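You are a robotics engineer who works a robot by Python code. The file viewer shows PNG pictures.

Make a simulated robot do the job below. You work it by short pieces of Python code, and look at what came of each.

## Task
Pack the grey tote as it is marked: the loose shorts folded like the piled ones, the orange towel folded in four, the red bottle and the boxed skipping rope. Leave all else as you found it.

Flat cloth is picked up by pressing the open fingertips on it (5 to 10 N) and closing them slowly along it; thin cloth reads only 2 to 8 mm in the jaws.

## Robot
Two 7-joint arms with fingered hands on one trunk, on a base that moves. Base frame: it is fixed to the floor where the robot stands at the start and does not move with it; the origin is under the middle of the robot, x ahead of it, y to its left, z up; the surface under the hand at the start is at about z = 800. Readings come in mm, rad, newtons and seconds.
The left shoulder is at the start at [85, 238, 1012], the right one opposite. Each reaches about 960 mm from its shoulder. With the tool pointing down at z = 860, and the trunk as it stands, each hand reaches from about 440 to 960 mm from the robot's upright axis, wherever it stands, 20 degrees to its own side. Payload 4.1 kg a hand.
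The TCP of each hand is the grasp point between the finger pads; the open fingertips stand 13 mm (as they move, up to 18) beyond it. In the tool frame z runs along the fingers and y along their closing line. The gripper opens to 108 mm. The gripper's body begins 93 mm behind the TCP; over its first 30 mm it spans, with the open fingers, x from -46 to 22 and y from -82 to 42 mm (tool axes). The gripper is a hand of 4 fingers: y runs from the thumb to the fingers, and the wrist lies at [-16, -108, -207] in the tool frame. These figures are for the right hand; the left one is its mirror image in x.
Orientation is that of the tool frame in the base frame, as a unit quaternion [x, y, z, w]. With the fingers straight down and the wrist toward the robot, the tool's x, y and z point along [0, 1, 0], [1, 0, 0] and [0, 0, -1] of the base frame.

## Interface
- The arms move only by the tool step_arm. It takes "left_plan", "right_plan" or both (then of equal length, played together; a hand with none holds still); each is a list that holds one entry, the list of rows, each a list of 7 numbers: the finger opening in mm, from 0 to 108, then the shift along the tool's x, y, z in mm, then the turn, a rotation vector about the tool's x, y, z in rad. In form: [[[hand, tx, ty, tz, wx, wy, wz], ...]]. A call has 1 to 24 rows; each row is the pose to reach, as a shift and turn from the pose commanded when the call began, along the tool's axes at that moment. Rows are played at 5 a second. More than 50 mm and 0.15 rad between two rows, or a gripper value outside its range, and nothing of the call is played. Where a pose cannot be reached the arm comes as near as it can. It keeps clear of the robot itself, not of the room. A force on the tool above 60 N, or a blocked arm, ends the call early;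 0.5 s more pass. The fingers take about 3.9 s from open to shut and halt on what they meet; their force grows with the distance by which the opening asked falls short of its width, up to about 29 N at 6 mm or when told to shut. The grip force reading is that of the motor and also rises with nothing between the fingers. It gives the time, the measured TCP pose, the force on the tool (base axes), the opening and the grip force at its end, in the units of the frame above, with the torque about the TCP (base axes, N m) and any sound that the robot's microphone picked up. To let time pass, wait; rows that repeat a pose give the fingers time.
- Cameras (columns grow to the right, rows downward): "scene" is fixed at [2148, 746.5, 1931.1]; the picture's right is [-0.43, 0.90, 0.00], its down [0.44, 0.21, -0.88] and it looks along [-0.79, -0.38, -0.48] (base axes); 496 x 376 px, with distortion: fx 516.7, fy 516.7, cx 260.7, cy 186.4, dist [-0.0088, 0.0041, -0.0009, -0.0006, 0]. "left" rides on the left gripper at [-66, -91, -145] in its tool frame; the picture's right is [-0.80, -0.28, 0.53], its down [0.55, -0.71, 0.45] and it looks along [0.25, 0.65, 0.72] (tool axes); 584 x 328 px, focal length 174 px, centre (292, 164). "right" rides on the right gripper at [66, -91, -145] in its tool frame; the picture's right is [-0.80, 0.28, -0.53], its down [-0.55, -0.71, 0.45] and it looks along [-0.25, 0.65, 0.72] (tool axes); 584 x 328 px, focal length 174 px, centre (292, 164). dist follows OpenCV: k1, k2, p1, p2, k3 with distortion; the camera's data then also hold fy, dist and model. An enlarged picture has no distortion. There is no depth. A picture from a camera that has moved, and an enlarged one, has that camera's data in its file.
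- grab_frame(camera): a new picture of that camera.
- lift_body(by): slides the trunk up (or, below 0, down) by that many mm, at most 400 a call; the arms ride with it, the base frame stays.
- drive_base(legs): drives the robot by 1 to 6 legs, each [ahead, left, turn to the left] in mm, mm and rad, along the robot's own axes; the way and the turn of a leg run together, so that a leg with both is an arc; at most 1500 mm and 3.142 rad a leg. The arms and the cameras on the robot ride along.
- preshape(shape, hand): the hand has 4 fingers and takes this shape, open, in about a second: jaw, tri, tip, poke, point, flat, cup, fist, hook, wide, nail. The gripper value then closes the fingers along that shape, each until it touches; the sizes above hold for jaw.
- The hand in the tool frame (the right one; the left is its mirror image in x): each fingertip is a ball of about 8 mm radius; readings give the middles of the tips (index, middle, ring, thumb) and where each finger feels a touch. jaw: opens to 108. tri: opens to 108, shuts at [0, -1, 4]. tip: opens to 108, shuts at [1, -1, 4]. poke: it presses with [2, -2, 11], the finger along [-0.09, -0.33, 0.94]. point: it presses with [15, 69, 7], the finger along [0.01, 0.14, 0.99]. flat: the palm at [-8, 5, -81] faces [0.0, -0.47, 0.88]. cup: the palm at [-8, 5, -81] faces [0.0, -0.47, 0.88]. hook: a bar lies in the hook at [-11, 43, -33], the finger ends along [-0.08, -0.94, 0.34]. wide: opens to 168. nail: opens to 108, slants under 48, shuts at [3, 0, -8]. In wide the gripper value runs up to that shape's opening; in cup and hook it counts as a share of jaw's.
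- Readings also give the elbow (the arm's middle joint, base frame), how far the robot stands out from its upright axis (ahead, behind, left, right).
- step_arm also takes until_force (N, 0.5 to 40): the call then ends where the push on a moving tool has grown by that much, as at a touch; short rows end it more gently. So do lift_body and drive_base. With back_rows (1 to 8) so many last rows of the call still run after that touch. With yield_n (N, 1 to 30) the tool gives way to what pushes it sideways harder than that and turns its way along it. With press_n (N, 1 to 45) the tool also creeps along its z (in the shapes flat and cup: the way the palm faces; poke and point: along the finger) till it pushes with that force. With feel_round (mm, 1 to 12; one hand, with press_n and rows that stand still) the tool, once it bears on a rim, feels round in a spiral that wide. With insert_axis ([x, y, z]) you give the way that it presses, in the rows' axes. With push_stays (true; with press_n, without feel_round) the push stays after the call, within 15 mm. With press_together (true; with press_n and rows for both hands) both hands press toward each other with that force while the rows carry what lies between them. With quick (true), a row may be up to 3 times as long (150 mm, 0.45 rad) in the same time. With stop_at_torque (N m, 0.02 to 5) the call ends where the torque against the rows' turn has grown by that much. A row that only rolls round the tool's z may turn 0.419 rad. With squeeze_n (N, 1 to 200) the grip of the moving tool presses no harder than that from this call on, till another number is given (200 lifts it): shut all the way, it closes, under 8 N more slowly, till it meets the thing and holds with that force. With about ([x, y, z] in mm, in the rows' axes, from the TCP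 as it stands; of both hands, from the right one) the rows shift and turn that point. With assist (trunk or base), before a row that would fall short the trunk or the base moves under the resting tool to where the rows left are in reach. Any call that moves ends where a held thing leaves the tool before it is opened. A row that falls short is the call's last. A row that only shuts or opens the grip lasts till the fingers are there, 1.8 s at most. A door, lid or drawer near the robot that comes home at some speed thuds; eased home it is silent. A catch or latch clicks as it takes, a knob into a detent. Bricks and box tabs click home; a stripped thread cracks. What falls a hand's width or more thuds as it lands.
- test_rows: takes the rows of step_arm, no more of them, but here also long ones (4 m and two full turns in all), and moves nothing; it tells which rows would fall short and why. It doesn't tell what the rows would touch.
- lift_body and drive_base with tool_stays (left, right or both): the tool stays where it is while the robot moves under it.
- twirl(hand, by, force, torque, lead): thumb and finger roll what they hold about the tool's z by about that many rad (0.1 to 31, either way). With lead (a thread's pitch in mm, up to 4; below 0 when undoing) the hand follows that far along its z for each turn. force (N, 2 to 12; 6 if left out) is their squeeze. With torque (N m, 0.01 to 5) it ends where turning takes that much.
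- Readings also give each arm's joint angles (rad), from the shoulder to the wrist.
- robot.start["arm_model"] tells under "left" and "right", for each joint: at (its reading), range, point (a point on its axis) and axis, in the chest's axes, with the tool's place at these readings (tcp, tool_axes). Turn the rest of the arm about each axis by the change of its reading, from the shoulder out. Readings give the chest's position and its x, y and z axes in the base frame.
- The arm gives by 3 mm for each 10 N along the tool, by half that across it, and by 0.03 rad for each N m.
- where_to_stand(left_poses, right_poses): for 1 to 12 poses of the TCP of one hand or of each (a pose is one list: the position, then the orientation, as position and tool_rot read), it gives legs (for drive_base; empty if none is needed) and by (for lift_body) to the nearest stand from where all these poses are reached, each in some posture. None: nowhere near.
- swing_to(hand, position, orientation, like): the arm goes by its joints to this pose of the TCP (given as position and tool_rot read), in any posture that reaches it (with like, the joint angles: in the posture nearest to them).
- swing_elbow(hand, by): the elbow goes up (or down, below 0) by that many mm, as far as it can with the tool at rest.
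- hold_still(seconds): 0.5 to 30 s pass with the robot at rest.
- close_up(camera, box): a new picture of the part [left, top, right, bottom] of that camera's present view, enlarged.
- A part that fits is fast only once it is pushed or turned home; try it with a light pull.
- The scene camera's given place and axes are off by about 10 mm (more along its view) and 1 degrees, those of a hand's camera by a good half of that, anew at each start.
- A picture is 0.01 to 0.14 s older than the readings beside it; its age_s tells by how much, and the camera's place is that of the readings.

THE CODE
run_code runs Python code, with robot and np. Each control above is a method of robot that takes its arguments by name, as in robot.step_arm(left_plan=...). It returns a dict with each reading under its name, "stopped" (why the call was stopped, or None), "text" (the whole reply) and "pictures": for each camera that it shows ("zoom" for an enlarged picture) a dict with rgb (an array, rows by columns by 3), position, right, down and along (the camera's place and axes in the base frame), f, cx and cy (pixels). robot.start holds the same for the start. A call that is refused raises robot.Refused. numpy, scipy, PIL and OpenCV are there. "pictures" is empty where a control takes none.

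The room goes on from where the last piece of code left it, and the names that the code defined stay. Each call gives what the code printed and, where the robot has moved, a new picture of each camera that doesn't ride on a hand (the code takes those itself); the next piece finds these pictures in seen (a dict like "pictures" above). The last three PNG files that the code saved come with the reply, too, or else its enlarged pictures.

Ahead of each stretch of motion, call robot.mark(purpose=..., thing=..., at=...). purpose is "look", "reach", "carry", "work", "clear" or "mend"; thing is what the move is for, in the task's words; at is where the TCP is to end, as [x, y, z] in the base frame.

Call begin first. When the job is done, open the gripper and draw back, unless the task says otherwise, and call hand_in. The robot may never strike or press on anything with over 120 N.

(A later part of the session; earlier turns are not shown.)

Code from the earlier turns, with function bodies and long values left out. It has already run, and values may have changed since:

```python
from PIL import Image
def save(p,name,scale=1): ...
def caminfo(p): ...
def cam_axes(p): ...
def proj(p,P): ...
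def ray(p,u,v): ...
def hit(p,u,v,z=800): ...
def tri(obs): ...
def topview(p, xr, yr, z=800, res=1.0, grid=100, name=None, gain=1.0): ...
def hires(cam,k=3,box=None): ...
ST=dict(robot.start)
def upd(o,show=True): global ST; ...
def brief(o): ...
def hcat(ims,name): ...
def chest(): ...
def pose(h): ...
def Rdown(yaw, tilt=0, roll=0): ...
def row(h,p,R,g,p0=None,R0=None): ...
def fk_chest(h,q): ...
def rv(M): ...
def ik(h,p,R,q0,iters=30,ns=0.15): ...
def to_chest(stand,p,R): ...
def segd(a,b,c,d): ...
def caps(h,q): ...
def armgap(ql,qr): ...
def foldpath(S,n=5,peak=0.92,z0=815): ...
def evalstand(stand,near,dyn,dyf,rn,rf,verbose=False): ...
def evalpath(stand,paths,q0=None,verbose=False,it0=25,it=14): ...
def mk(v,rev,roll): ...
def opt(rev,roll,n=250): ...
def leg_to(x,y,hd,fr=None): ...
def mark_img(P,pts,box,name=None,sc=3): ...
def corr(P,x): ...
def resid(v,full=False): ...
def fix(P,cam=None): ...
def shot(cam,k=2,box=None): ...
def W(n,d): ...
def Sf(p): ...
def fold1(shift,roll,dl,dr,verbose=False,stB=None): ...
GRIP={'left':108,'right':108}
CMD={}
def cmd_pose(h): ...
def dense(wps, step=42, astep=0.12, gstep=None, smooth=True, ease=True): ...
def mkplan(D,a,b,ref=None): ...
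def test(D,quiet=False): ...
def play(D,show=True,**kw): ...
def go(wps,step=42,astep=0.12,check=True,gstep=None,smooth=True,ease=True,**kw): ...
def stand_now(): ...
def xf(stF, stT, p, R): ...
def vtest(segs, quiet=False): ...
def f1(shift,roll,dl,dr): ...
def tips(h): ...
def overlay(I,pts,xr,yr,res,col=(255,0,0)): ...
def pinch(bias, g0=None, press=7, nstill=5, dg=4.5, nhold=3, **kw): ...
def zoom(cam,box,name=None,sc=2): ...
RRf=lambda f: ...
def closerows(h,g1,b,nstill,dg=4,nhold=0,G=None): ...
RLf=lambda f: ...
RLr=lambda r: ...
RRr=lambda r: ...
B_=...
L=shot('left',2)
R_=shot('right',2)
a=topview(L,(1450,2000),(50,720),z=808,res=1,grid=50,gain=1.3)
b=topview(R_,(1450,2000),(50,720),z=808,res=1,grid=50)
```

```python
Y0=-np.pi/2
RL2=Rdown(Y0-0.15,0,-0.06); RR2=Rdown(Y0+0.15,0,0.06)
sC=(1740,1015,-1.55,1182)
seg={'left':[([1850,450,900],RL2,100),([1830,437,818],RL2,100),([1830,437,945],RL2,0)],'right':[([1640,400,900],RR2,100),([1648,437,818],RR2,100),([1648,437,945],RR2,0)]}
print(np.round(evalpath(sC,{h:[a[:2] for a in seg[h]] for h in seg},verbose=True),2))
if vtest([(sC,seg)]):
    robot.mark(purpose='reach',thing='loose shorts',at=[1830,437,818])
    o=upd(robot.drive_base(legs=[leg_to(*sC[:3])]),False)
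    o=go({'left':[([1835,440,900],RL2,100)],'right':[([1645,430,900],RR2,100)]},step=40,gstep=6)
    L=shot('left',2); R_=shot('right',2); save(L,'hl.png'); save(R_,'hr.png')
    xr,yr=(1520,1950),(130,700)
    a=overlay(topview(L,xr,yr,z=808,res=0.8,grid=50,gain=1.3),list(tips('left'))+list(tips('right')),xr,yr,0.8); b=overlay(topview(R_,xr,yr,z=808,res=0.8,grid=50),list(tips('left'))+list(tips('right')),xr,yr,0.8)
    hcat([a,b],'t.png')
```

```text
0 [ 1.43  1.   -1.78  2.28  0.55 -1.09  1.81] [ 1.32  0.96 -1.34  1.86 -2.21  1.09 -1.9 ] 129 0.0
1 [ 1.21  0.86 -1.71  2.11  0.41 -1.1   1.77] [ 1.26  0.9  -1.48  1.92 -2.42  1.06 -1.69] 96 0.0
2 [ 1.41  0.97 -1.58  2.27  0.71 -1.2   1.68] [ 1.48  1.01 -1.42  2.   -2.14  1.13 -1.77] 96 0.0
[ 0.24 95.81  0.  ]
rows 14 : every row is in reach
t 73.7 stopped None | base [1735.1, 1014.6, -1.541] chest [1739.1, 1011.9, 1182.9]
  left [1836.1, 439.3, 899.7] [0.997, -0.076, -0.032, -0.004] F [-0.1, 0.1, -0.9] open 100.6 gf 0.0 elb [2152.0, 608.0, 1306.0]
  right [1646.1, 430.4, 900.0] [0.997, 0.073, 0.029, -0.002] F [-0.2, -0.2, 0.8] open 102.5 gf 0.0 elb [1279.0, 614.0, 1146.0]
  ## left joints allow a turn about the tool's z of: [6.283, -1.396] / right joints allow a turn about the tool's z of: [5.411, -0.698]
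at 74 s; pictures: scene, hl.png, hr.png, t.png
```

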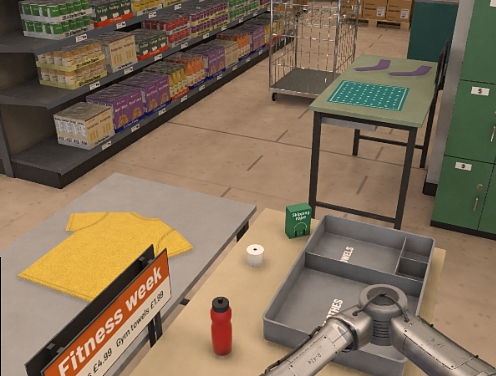

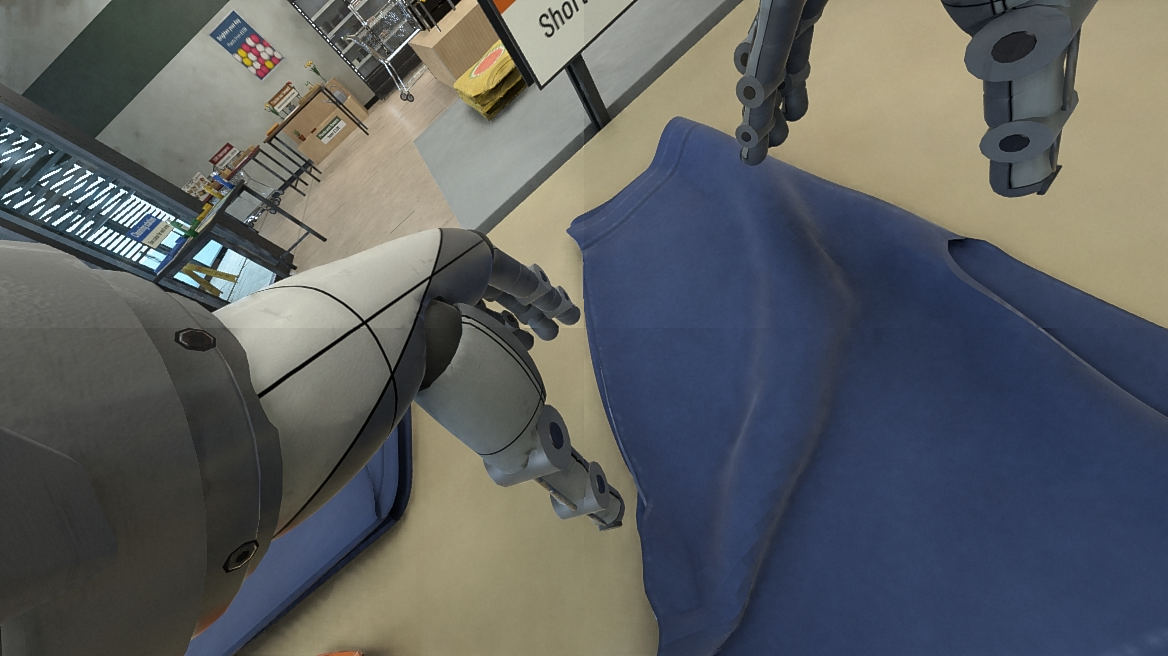

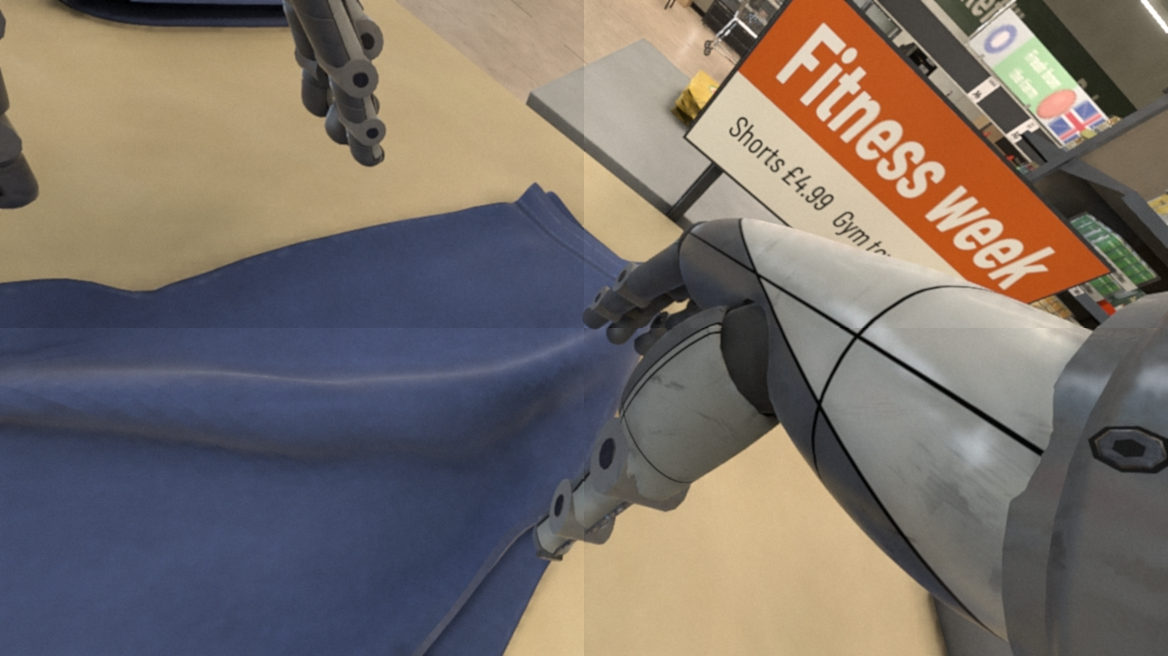

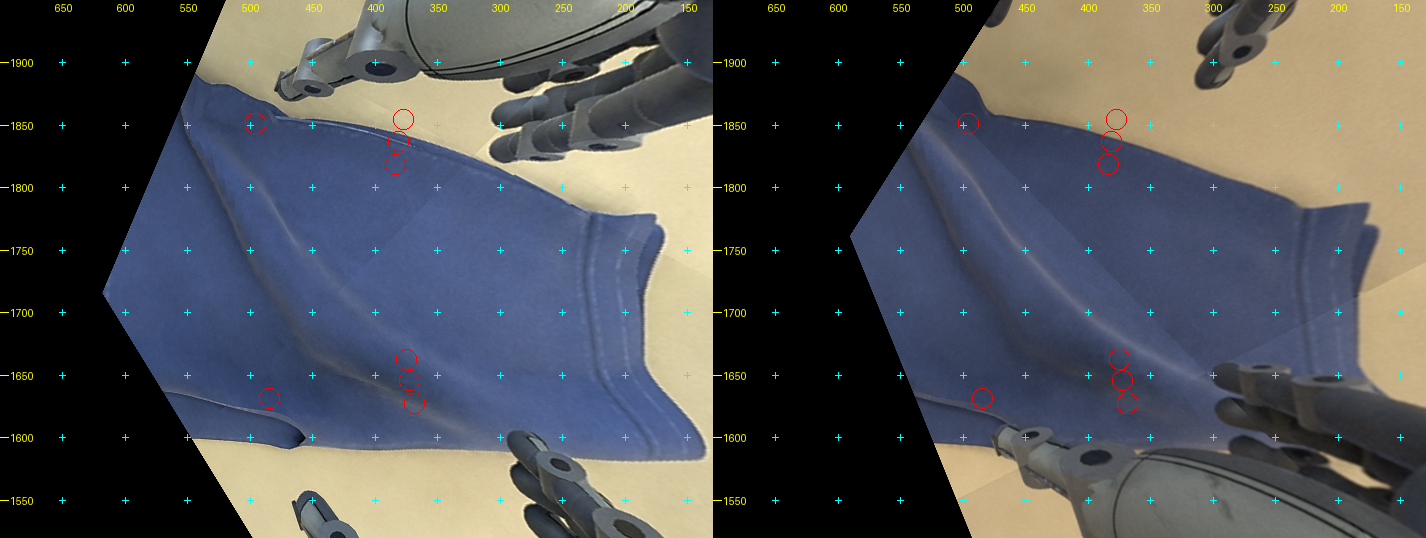

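```python
o=go({'left':[([1822,437,826],RL2,100)],'right':[([1650,437,826],RR2,100)]},step=24)
robot.mark(purpose='work',thing='loose shorts',at=[1822,437,816])
o=upd(robot.step_arm(left_plan=closerows('left',34,0,7),right_plan=closerows('right',34,0,7),press_n=9)); GRIP.update(left=34,right=34); CMD.clear()
print(np.round(tips('left')),np.round(tips('right')))
L=shot('left',2); R_=shot('right',2); save(L,'hl.png'); save(R_,'hr.png')
```

```text
t 75.7 stopped None | base [1735.1, 1014.5, -1.541] chest [1738.8, 1011.9, 1183.3]
  left [1823.6, 435.8, 825.5] [0.997, -0.077, -0.032, -0.004] F [0.0, 0.0, -0.4] open 100.6 gf 0.1 elb [2134.0, 586.0, 1243.0]
  right [1650.9, 437.3, 825.9] [0.997, 0.074, 0.03, -0.002] F [0.2, -1.5, 0.1] open 95.1 gf 2.0 elb [1288.0, 618.0, 1102.0]
  ## left joints allow a turn about the tool's z of: [6.283, -1.571] / right joints allow a turn about the tool's z of: [5.411, -0.698]
t 91.6 stopped None | base [1735.1, 1014.5, -1.541] chest [1738.7, 1013.8, 1183.4]
  left [1822.0, 435.0, 815.3] [0.997, -0.072, -0.032, 0.001] F [0.3, -2.1, 10.6] open 24.1 gf 0.9 elb [2133.0, 584.0, 1229.0]
  right [1651.9, 437.8, 816.2] [0.997, 0.074, 0.03, -0.001] F [1.3, -0.6, 8.6] open 36.3 gf 14.3 elb [1290.0, 618.0, 1095.0]
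  ## left joints allow a turn about the tool's z of: [6.283, -1.571] / right joints allow a turn about the tool's z of: [5.934, -0.698]
[[1812.  420.  812.]
 [1829.  414.  811.]
 [1848.  415.  814.]
 [1824.  449.  813.]] [[1664.  414.  813.]
 [1646.  413.  812.]
 [1628.  411.  814.]
 [1646.  461.  813.]]
at 93 s; pictures: scene, hl.png, hr.png
```

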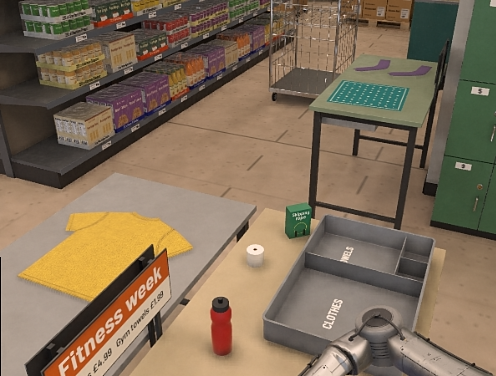

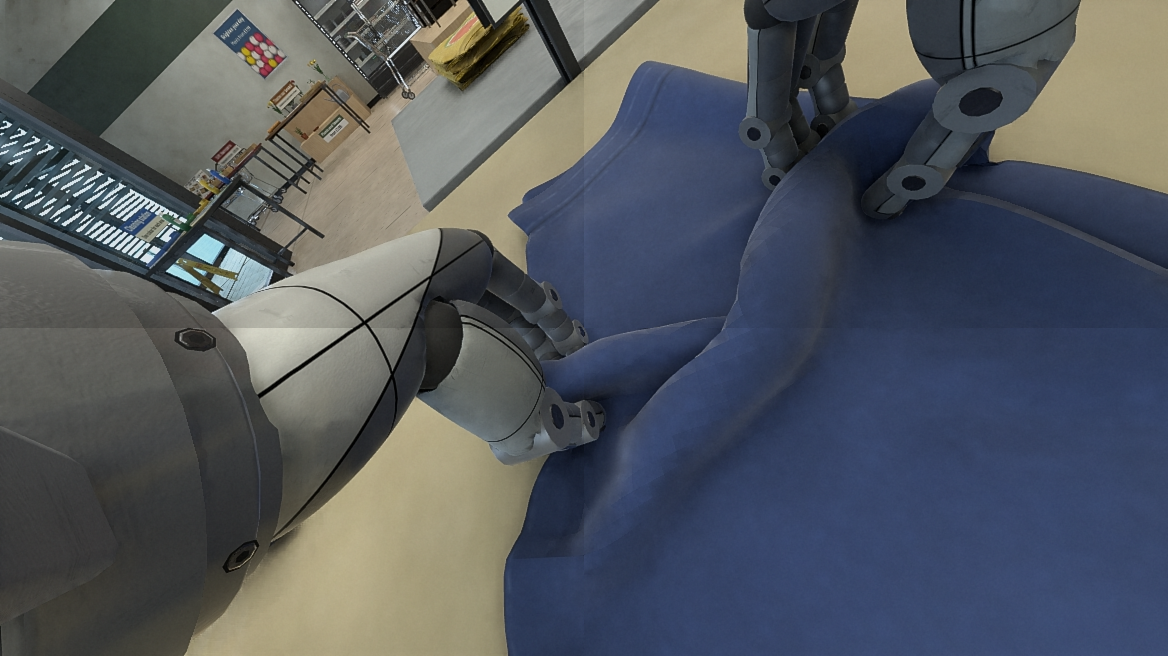

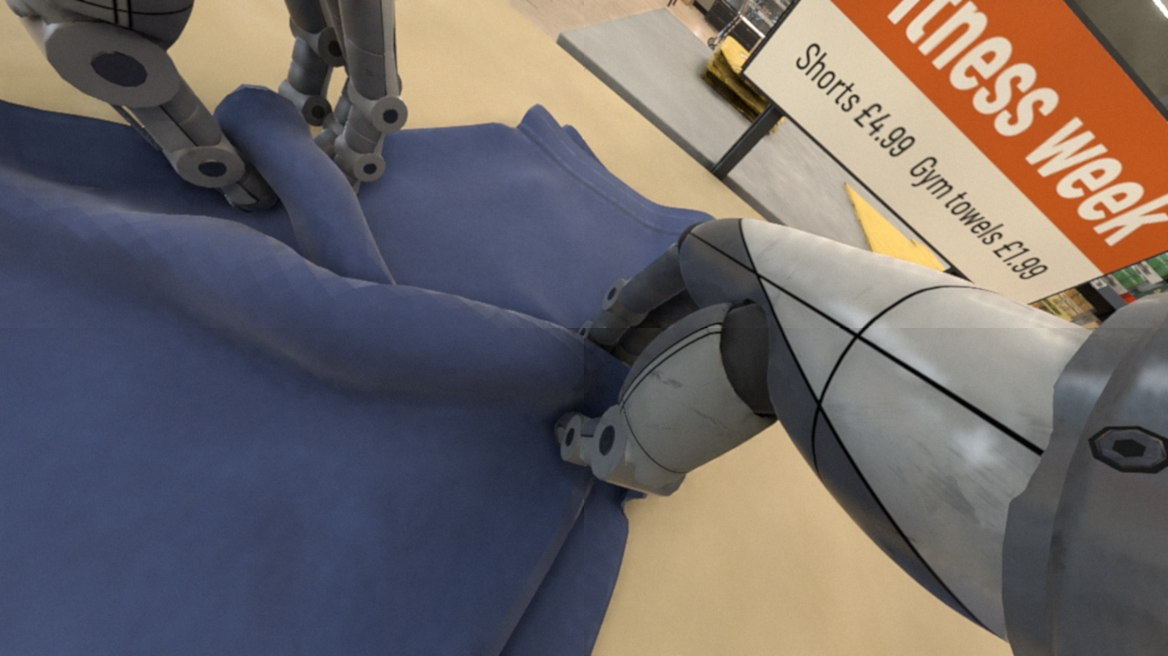

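```python
o=upd(robot.step_arm(left_plan=closerows('left',0,0,0,dg=6,nhold=2,G=24+12),right_plan=closerows('right',0,0,0,dg=6,nhold=2,G=36),press_n=8,squeeze_n=20)) if False else None
n=6
pl=[[[float(g),0,0,0,0,0,0] for g in list(np.linspace(24,0,n+1)[1:])+[0,0]]]; pr=[[[float(g),0,0,0,0,0,0] for g in list(np.linspace(34,0,n+1)[1:])+[0,0]]]
o=upd(robot.step_arm(left_plan=pl,right_plan=pr,press_n=8,squeeze_n=20)); GRIP.update(left=0,right=0); CMD.clear()
print(ST['left_fingertips'],ST['right_fingertips'])
robot.mark(purpose='carry',thing='loose shorts',at=[1822,437,1180])
o=go({'left':[([1822,436,840],RL2,0),([1822,436,915],RL2,0)],'right':[([1651,437,840],RR2,0),([1651,437,915],RR2,0)]},step=[12,22])
L=shot('left',2); R_=shot('right',2); save(L,'hl.png'); save(R_,'hr.png')
```

```text
t 95.6 stopped None | base [1735.1, 1014.5, -1.541] chest [1738.8, 1013.4, 1183.4]
  left [1821.7, 435.2, 815.4] [0.997, -0.072, -0.032, 0.001] F [-2.1, -1.1, 8.5] open 12.9 gf 19.7 elb [2133.0, 584.0, 1229.0]
  right [1652.3, 436.7, 816.0] [0.997, 0.076, 0.03, 0.001] F [2.4, -2.0, 10.6] open 11.1 gf 20.3 elb [1290.0, 618.0, 1095.0]
  ## left joints allow a turn about the tool's z of: [6.283, -1.571] / right joints allow a turn about the tool's z of: [5.934, -0.698]
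[[-9.0, 11.8, 3.3], [10.4, 15.3, 2.7], [27.5, 10.4, -0.5], [-0.8, -8.4, 0.7]] [[8.1, 12.6, 3.7], [-10.3, 13.9, 4.1], [-28.4, 11.3, 1.2], [1.0, -6.6, 1.0]]
t 97.6 stopped None | base [1735.1, 1014.5, -1.541] chest [1738.7, 1011.6, 1182.2]
  left [1822.7, 436.5, 910.2] [0.997, -0.077, -0.027, -0.007] F [-0.7, 0.5, -1.8] open 10.0 gf 19.9 elb [2139.0, 604.0, 1315.0]
  right [1650.1, 436.5, 910.7] [0.997, 0.075, 0.028, -0.007] F [1.5, -0.9, 1.0] open 10.0 gf 20.1 elb [1282.0, 610.0, 1153.0]
  ## left joints allow a turn about the tool's z of: [6.283, -1.571] / right joints allow a turn about the tool's z of: [5.236, -0.698]
at 98 s; pictures: scene, hl.png, hr.png
```

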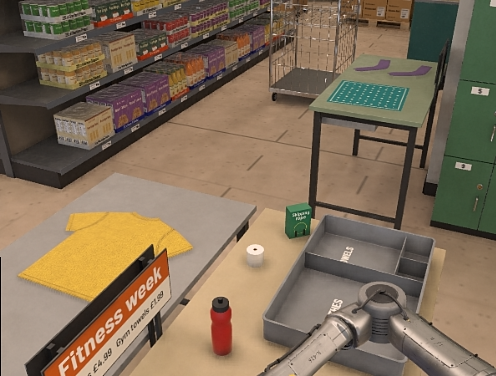

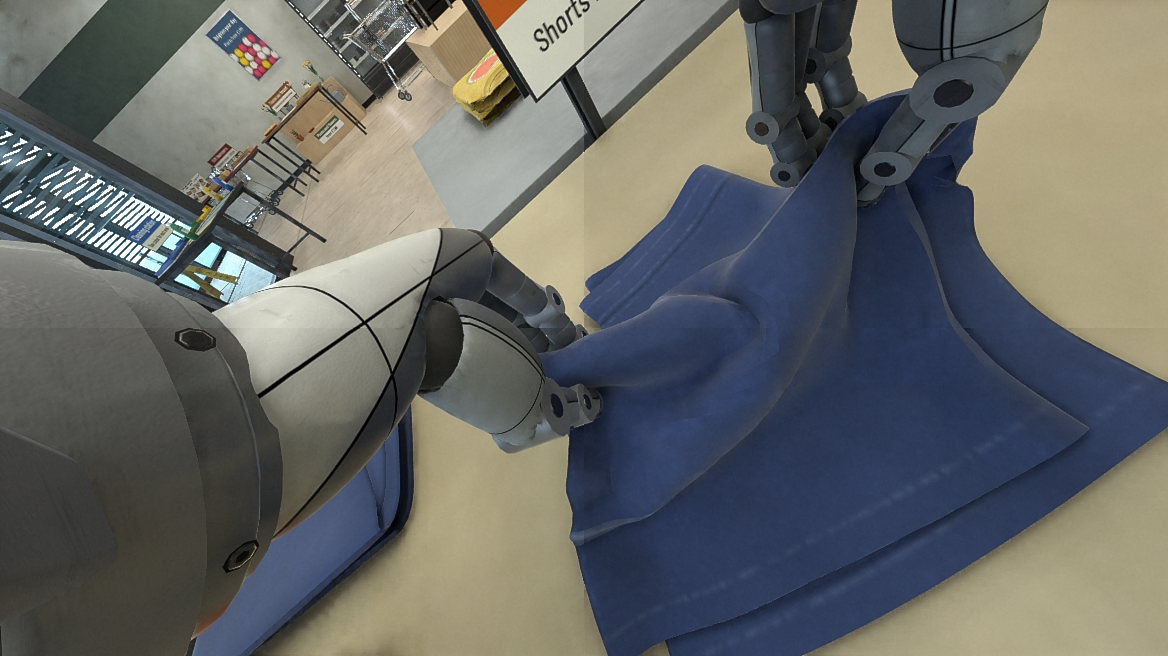

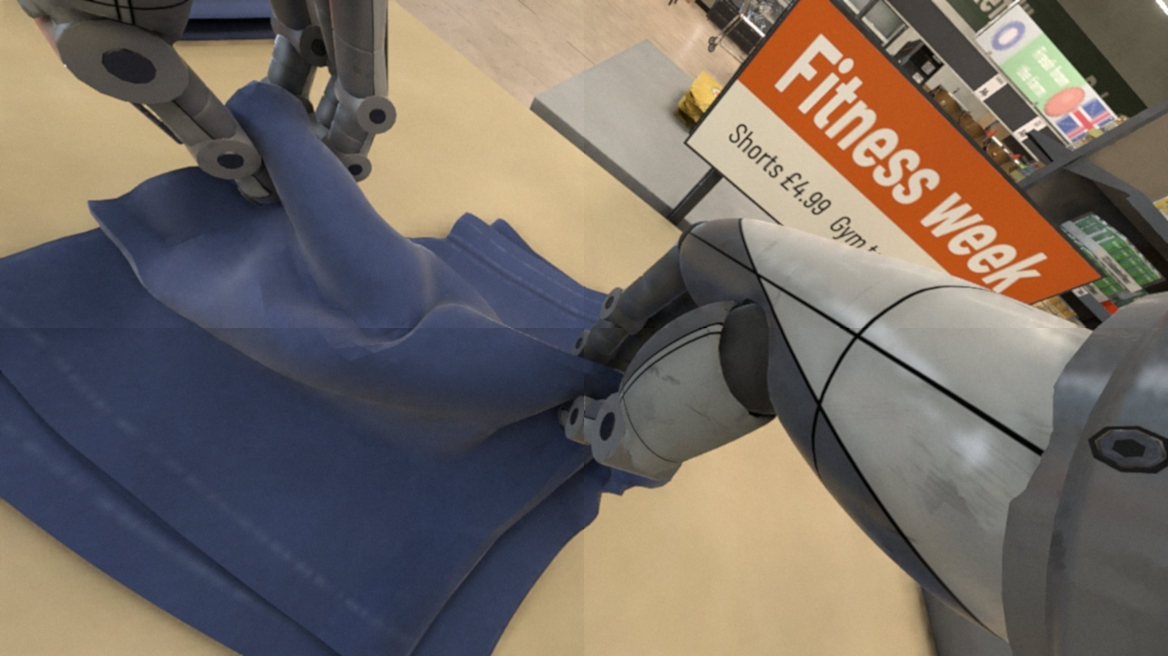

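```python
RL3=Rdown(Y0-0.03,0,-0.06); RR3=Rdown(Y0+0.06,0,0.06)
o=go({'left':[([1826,445,1005],RL3,0)],'right':[([1647,440,1005],RR3,0)]},step=24)
if not o['stopped']: o=upd(robot.lift_body(by=170))
L=shot('left',2); R_=shot('right',2); save(L,'hl.png'); save(R_,'hr.png')
```

```text
t 99.3 stopped None | base [1735.1, 1014.6, -1.541] chest [1738.7, 1012.1, 1182.1]
  left [1825.9, 445.3, 1005.6] [0.999, -0.017, -0.031, -0.002] F [-2.9, -1.4, -1.1] open 8.5 gf 20.2 elb [2138.0, 640.0, 1393.0]
  right [1647.3, 440.0, 1005.4] [0.999, 0.031, 0.031, 0.002] F [4.3, 0.0, -1.0] open 9.6 gf 19.5 elb [1283.0, 606.0, 1206.0]
  ## left joints allow a turn about the tool's z of: [6.283, -2.269] / right joints allow a turn about the tool's z of: [5.236, -0.698]
t 102.3 stopped None | base [1735.1, 1014.5, -1.541] chest [1738.5, 1010.6, 1351.3]
  left [1825.7, 444.6, 1174.4] [0.999, -0.017, -0.03, -0.002] F [-1.4, -0.7, -1.8] open 8.5 gf 20.1 elb [2138.0, 640.0, 1562.0]
  right [1647.0, 439.3, 1173.5] [0.999, 0.031, 0.031, 0.0] F [2.3, -0.1, -0.1] open 5.2 gf 19.6 elb [1283.0, 606.0, 1373.0]
at 104 s; pictures: scene, hl.png, hr.png
```

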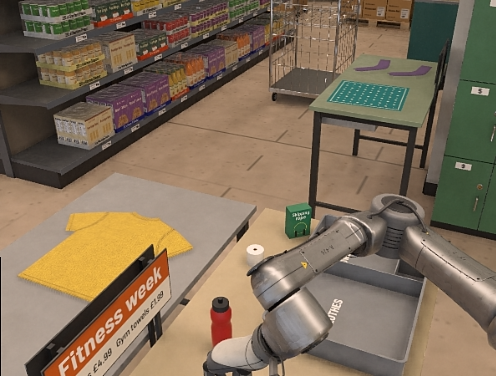

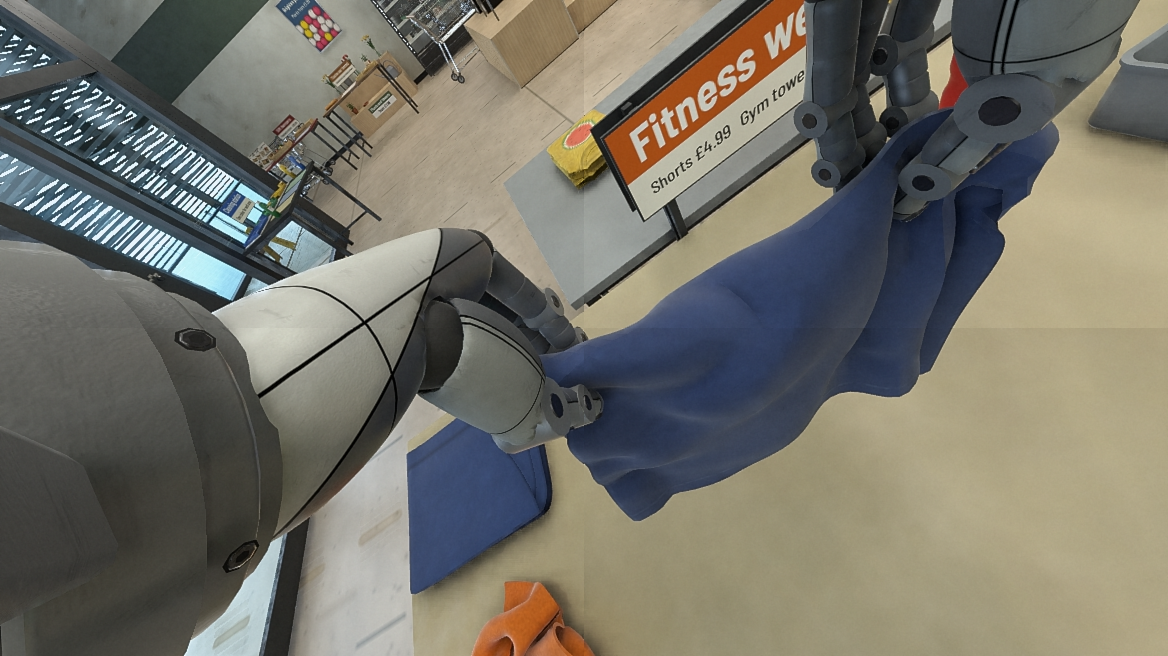

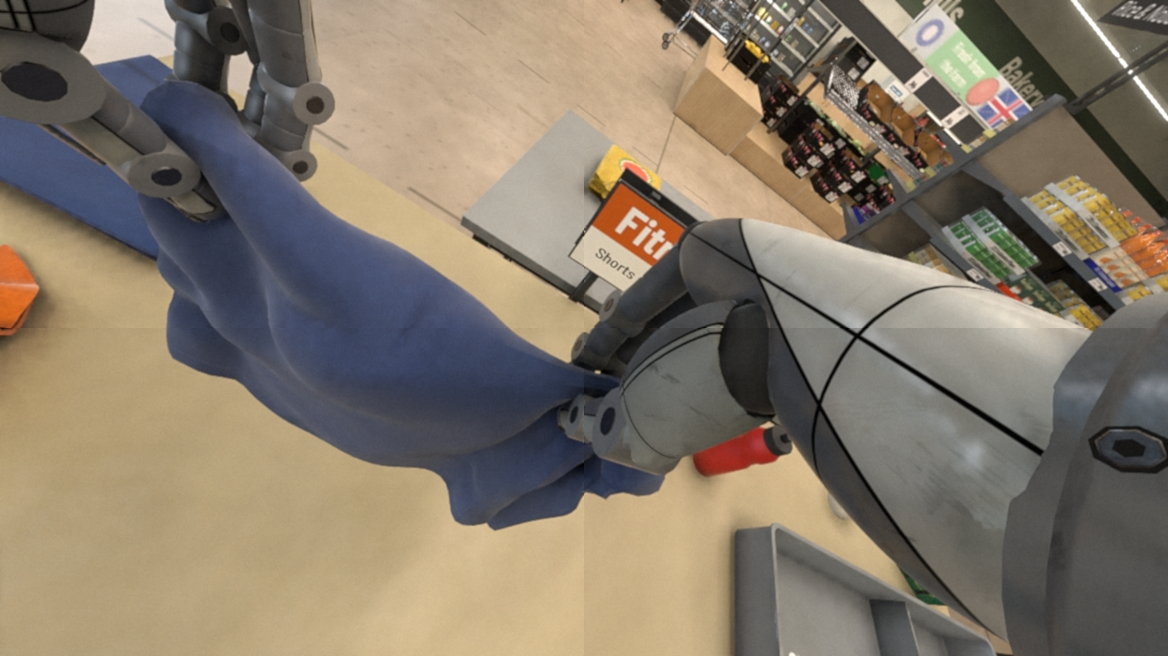

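```python
TA=0.058; TU=np.array([np.cos(TA),np.sin(TA)]); TV=np.array([-np.sin(TA),np.cos(TA)]); CC=np.array([972,448.])
def TC(u,v,z): return np.r_[CC+u*TU+v*TV,z]
YT=-np.pi/2+TA
sD=(*TC(0,515,0)[:2],YT,ST['chest position'][2])
RLt=lambda t:Rdown(YT-0.05,t,-0.06); RRt=lambda t:Rdown(YT+0.05,t,0.06)
lay={'left':[(TC(88,-115,1040),RLt(0),0),(TC(88,-90,990),RLt(0.05),0),(TC(88,0,905),RLt(0.18),0),(TC(88,78,836),RLt(0.3),0),(TC(88,85,930),RLt(0.1),50)],
     'right':[(TC(-88,-115,1040),RRt(0),0),(TC(-88,-90,990),RRt(0.05),0),(TC(-88,0,905),RRt(0.18),0),(TC(-88,78,836),RRt(0.3),0),(TC(-88,85,930),RRt(0.1),50)]}
if vtest([(sD,lay)]):
    robot.mark(purpose='carry',thing='loose shorts',at=TC(88,78,836).tolist())
    pL,RL_=cmd_pose('left'); pR,RR_=cmd_pose('right')
    o=go({'left':[(pL+[-2,-2,0],RL_,0)],'right':[(pR+[2,0,0],RR_,0)]},ease=False,show=False)
    o=upd(robot.drive_base(legs=[leg_to(*sD[:3])]))
    S=shot('scene',3,box=[230,150,496,376]); Image.fromarray(S['rgb'][350:,600:]).save('hs.png')
    L=shot('left',2); save(L,'hl.png')
```

```text
rows 15 : every row is in reach
t 110.7 stopped None | base [960.5, 969.7, -1.523] chest [959.2, 961.7, 1351.4]
  left [1053.3, 395.8, 1175.5] [0.999, -0.005, -0.033, 0.0] F [-1.0, -0.9, -1.2] open 8.5 gf 19.9 elb [1364.0, 596.0, 1562.0]
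  right [878.9, 390.1, 1174.7] [0.999, 0.038, 0.031, 0.001] F [0.6, 1.5, -1.1] open 3.7 gf 20.1 elb [512.0, 549.0, 1374.0]
at 113 s; pictures: scene, hs.png, hl.png
```

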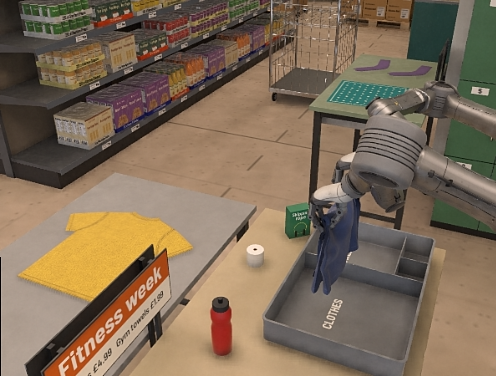

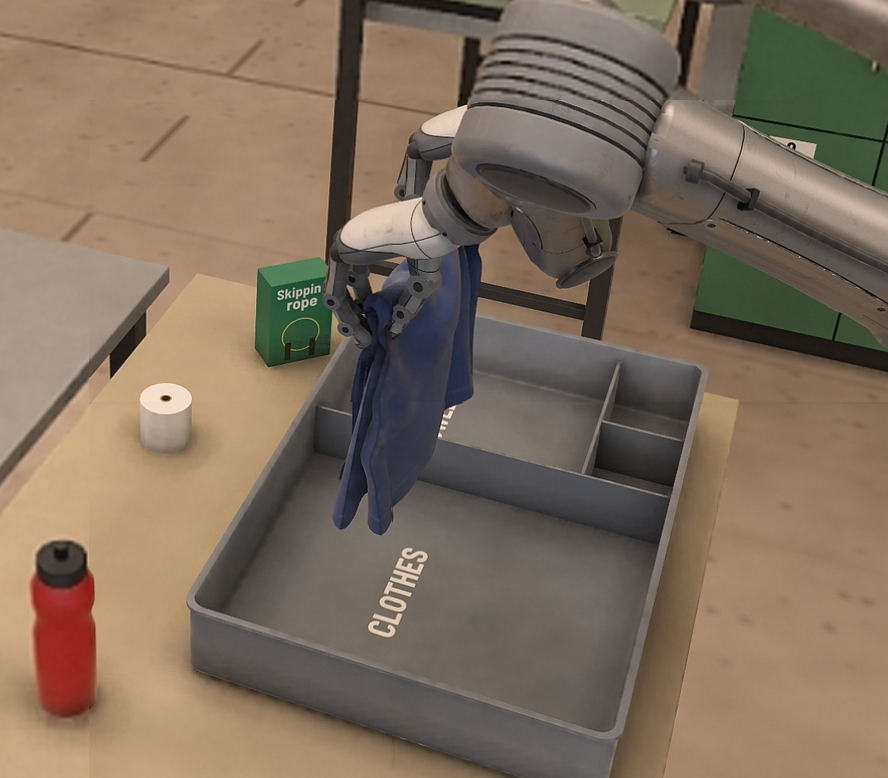

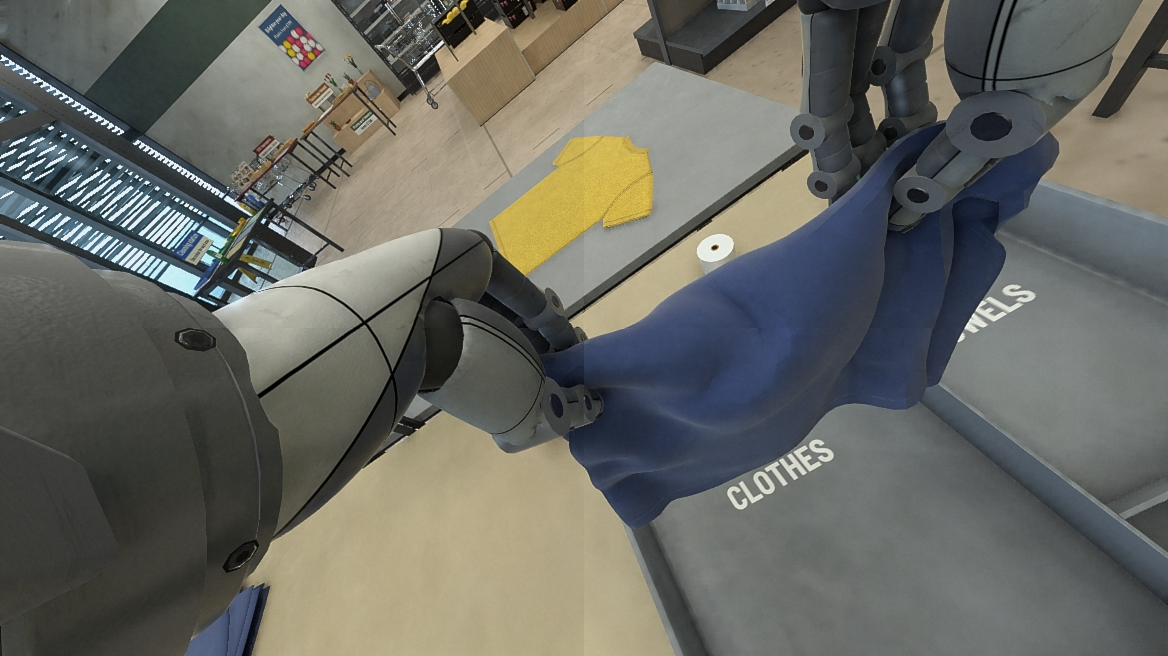

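```python
zs=zoom('scene',[285,185,385,300],'z1.png',2.2)
R_=shot('right',2); save(R_,'hr.png')
print(ST['right_fingertips'],ST['left_fingertips'])
print('top leg outer corner',tri([(L,636,526),(S,980,882)]))
a=topview(L,(700,1250),(200,720),z=878,res=1,grid=50); b=topview(R_,(700,1250),(200,720),z=878,res=1,grid=50); hcat([a,b],'t.png')
```

```text
[[9.3, 11.5, 5.0], [-9.7, 11.4, 3.3], [-26.9, 6.8, 1.1], [1.0, -8.5, 2.9]] [[-7.8, 10.9, 3.6], [8.9, 12.9, 4.0], [26.7, 6.8, 0.4], [-0.7, -7.3, 2.1]]
top leg outer corner (array([1110.6,  426.1,  991. ]), array([2.5, 2.5]))
at 113 s; pictures: z1.png, hr.png, t.png
```

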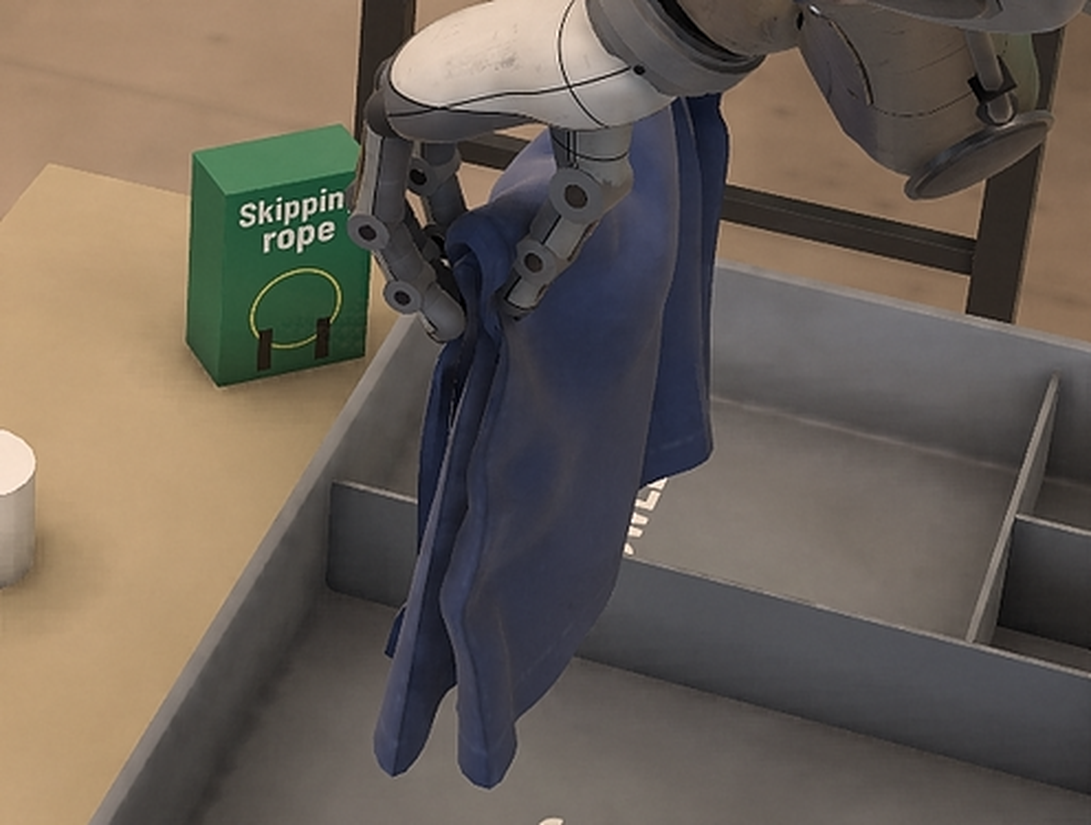

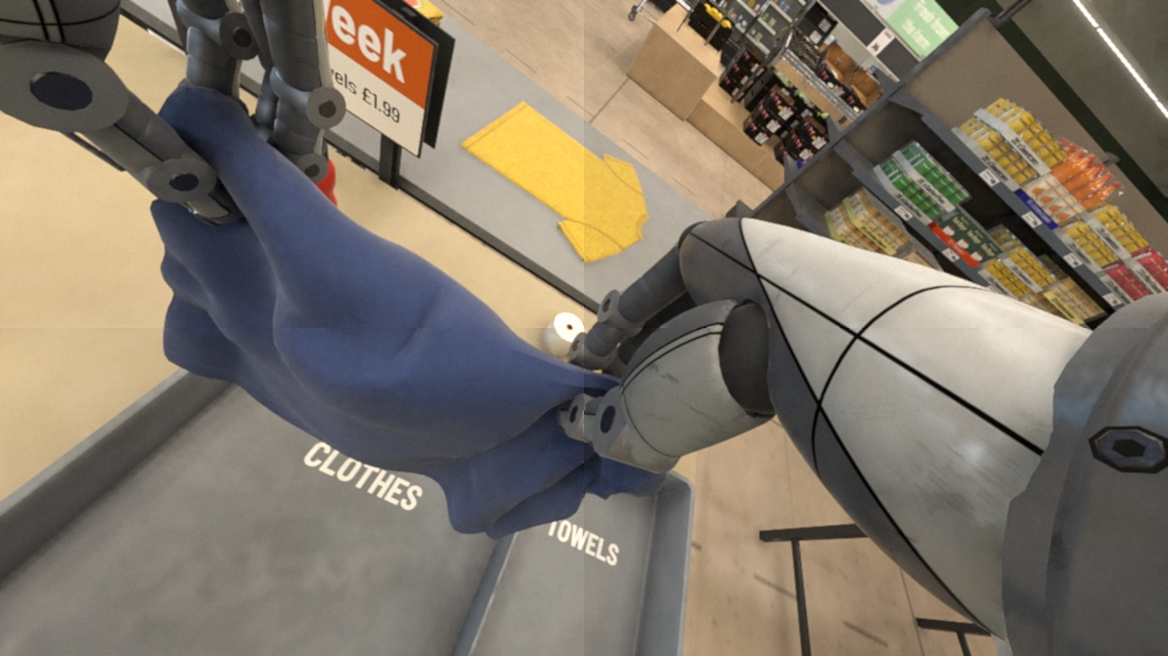

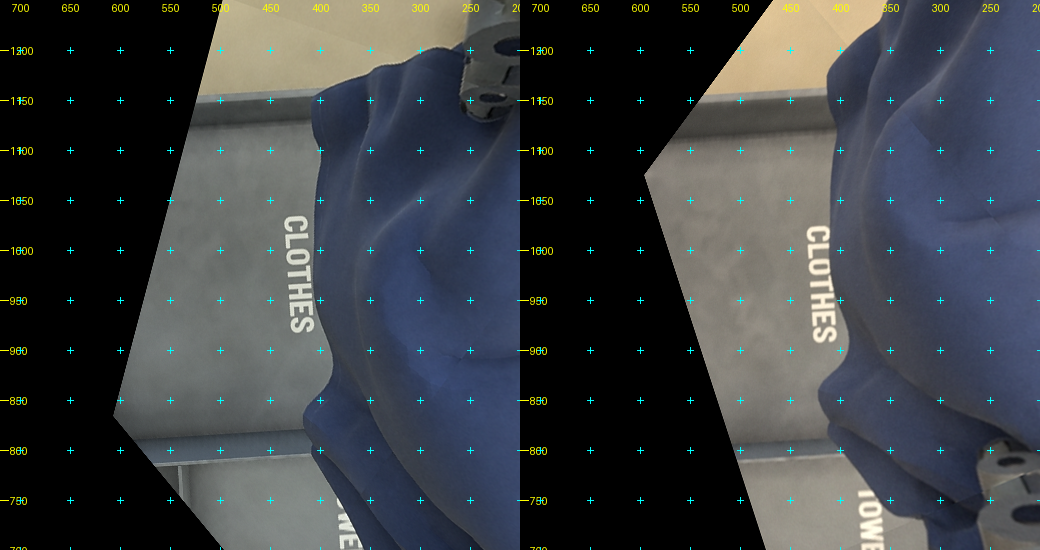

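```python
u0=-2
lay={'left':[(TC(u0+87,-118,1045),RLt(0),0),(TC(u0+87,-95,992),RLt(0.05),0),(TC(u0+87,-5,905),RLt(0.18),0),(TC(u0+87,76,838),RLt(0.3),0)],
     'right':[(TC(u0-87,-118,1045),RRt(0),0),(TC(u0-87,-95,992),RRt(0.05),0),(TC(u0-87,-5,905),RRt(0.18),0),(TC(u0-87,76,838),RRt(0.3),0)]}
o=go(lay,step=[26,22,22,18])
zs=zoom('scene',[255,205,445,376],'z1.png',2.2)
L=shot('left',1); R_=shot('right',1); save(L,'hl.png',2); save(R_,'hr.png',2)
```

```text
t 118.6 stopped None | base [960.6, 969.8, -1.523] chest [960.6, 963.0, 1351.5]
  left [1052.9, 528.4, 837.8] [0.989, -0.002, -0.03, 0.146] F [-0.1, -1.5, 0.6] open 6.7 gf 20.1 elb [1362.0, 604.0, 1163.9]
  right [881.1, 519.3, 839.7] [0.987, 0.056, 0.032, 0.148] F [-0.1, -1.1, 1.6] open 4.4 gf 20.0 elb [863.0, 512.0, 1294.0]
  ## left joints allow a turn about the tool's z of: [2.269, -0.873] / right joints allow a turn about the tool's z of: [6.109, 0.0]
at 119 s; pictures: scene, z1.png, hl.png, hr.png
```

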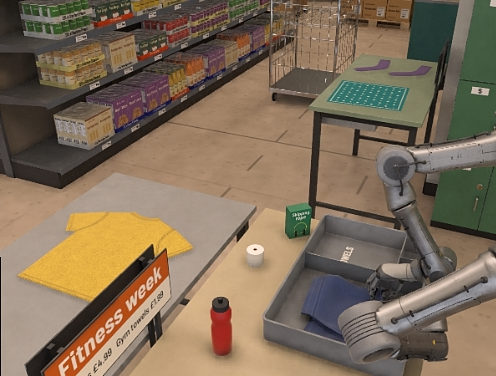

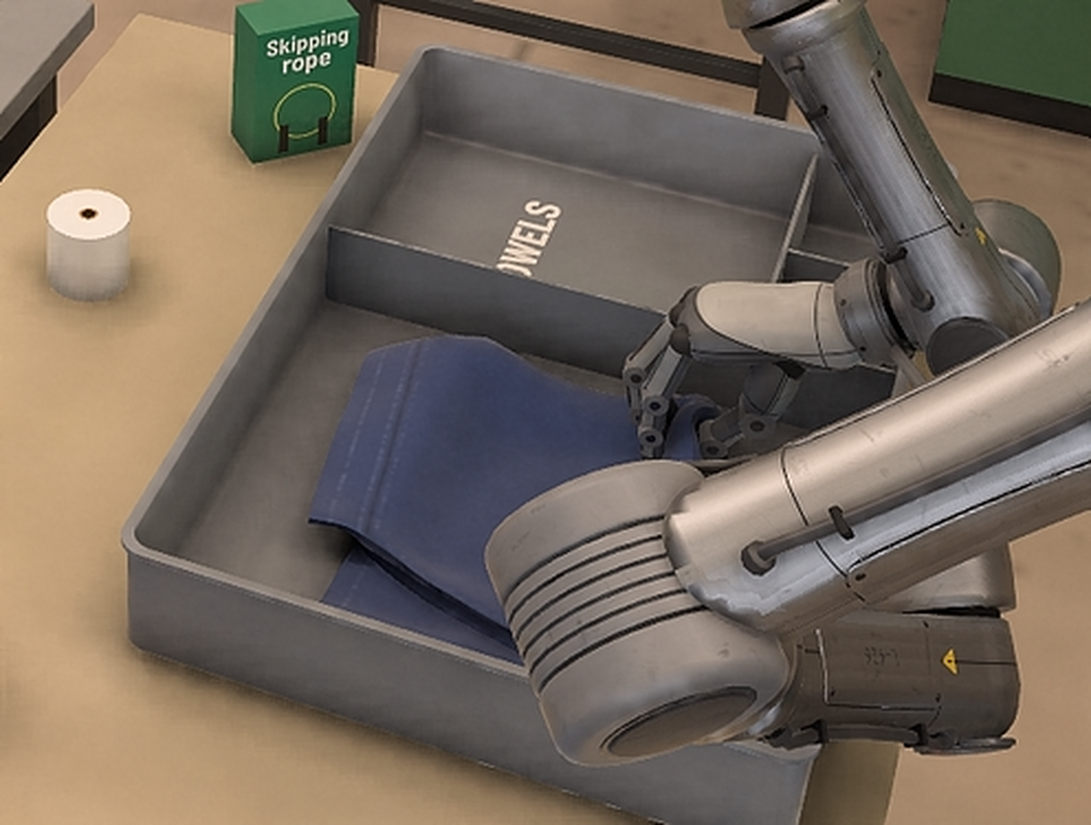

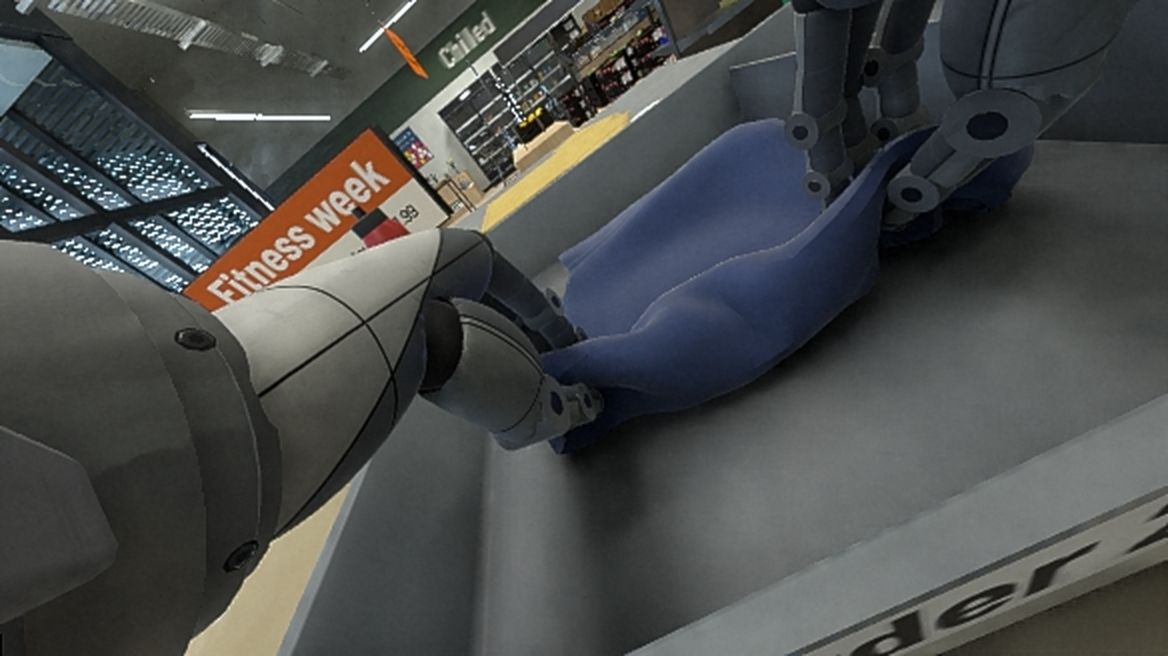

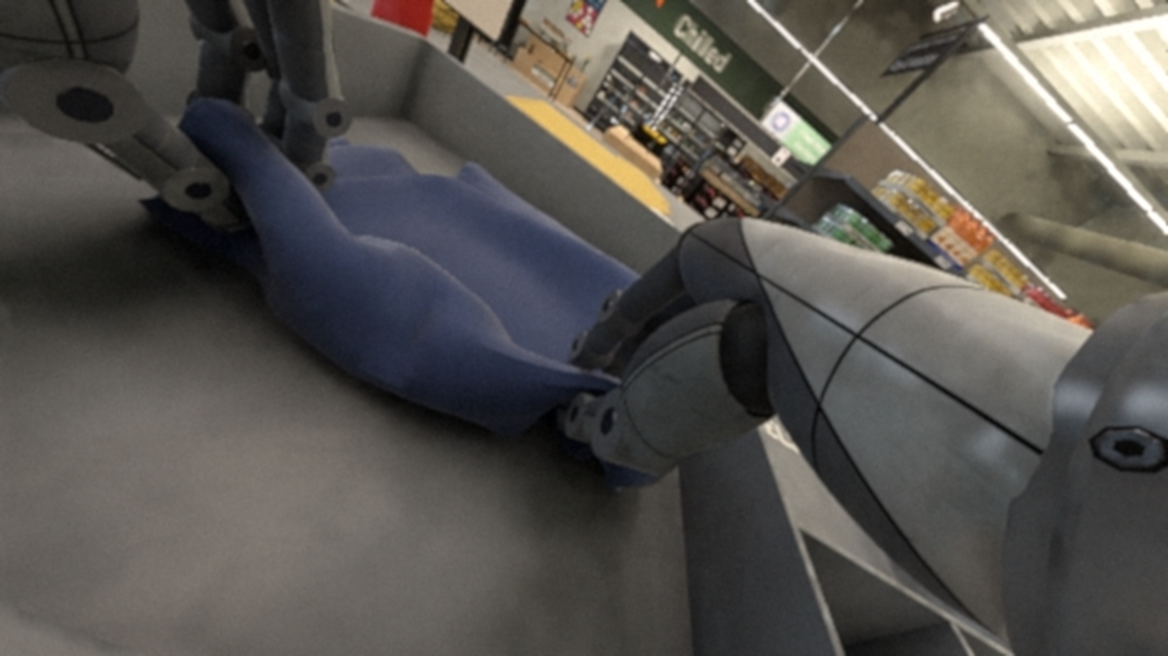

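```python
robot.mark(purpose='clear',thing='loose shorts',at=TC(120,20,1080).tolist())
rel={'left':[(TC(u0+87,80,838),RLt(0.3),22),(TC(u0+87,90,850),RLt(0.28),46),(TC(u0+92,80,930),RLt(0.2),60),(TC(u0+150,10,1080),RLt(0.1),75)],
     'right':[(TC(u0-87,80,840),RRt(0.3),22),(TC(u0-87,90,852),RRt(0.28),46),(TC(u0-92,80,930),RRt(0.2),60),(TC(u0-150,10,1080),RRt(0.1),75)]}
o=go(rel,step=35,gstep=5.5,ease=False,squeeze_n=200)
zs=zoom('scene',[255,205,445,376],'z1.png',2.2)
L=shot('left',2); R_=shot('right',2); save(L,'hl.png')
a=topview(L,(700,1250),(200,720),z=812,res=0.8,grid=50,gain=1.3); b=topview(R_,(700,1250),(200,720),z=812,res=0.8,grid=50); hcat([a,b],'t.png')
print(ST['right_joint angles'],ST['left_joint angles'])
```

```text
t 123.2 stopped None | base [960.5, 969.8, -1.523] chest [959.7, 962.6, 1350.9]
  left [1119.3, 467.0, 1079.9] [0.998, 0.005, -0.029, 0.051] F [-0.9, -0.9, -0.3] open 77.3 gf 0.1 elb [1455.0, 607.0, 1415.0]
  right [819.1, 449.7, 1079.8] [0.997, 0.054, 0.03, 0.047] F [-0.4, 0.1, 0.0] open 77.0 gf 0.0 elb [614.0, 553.0, 1567.0]
  ## left joints allow a turn about the tool's z of: [6.283, -1.047] / right joints allow a turn about the tool's z of: [6.283, -2.094]
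[2.049, 0.864, -2.283, 2.344, -2.592, 0.946, -0.81] [1.515, 1.073, -2.012, 2.522, 0.288, -1.297, 2.14]
at 123 s; pictures: scene, z1.png, hl.png, t.png
```

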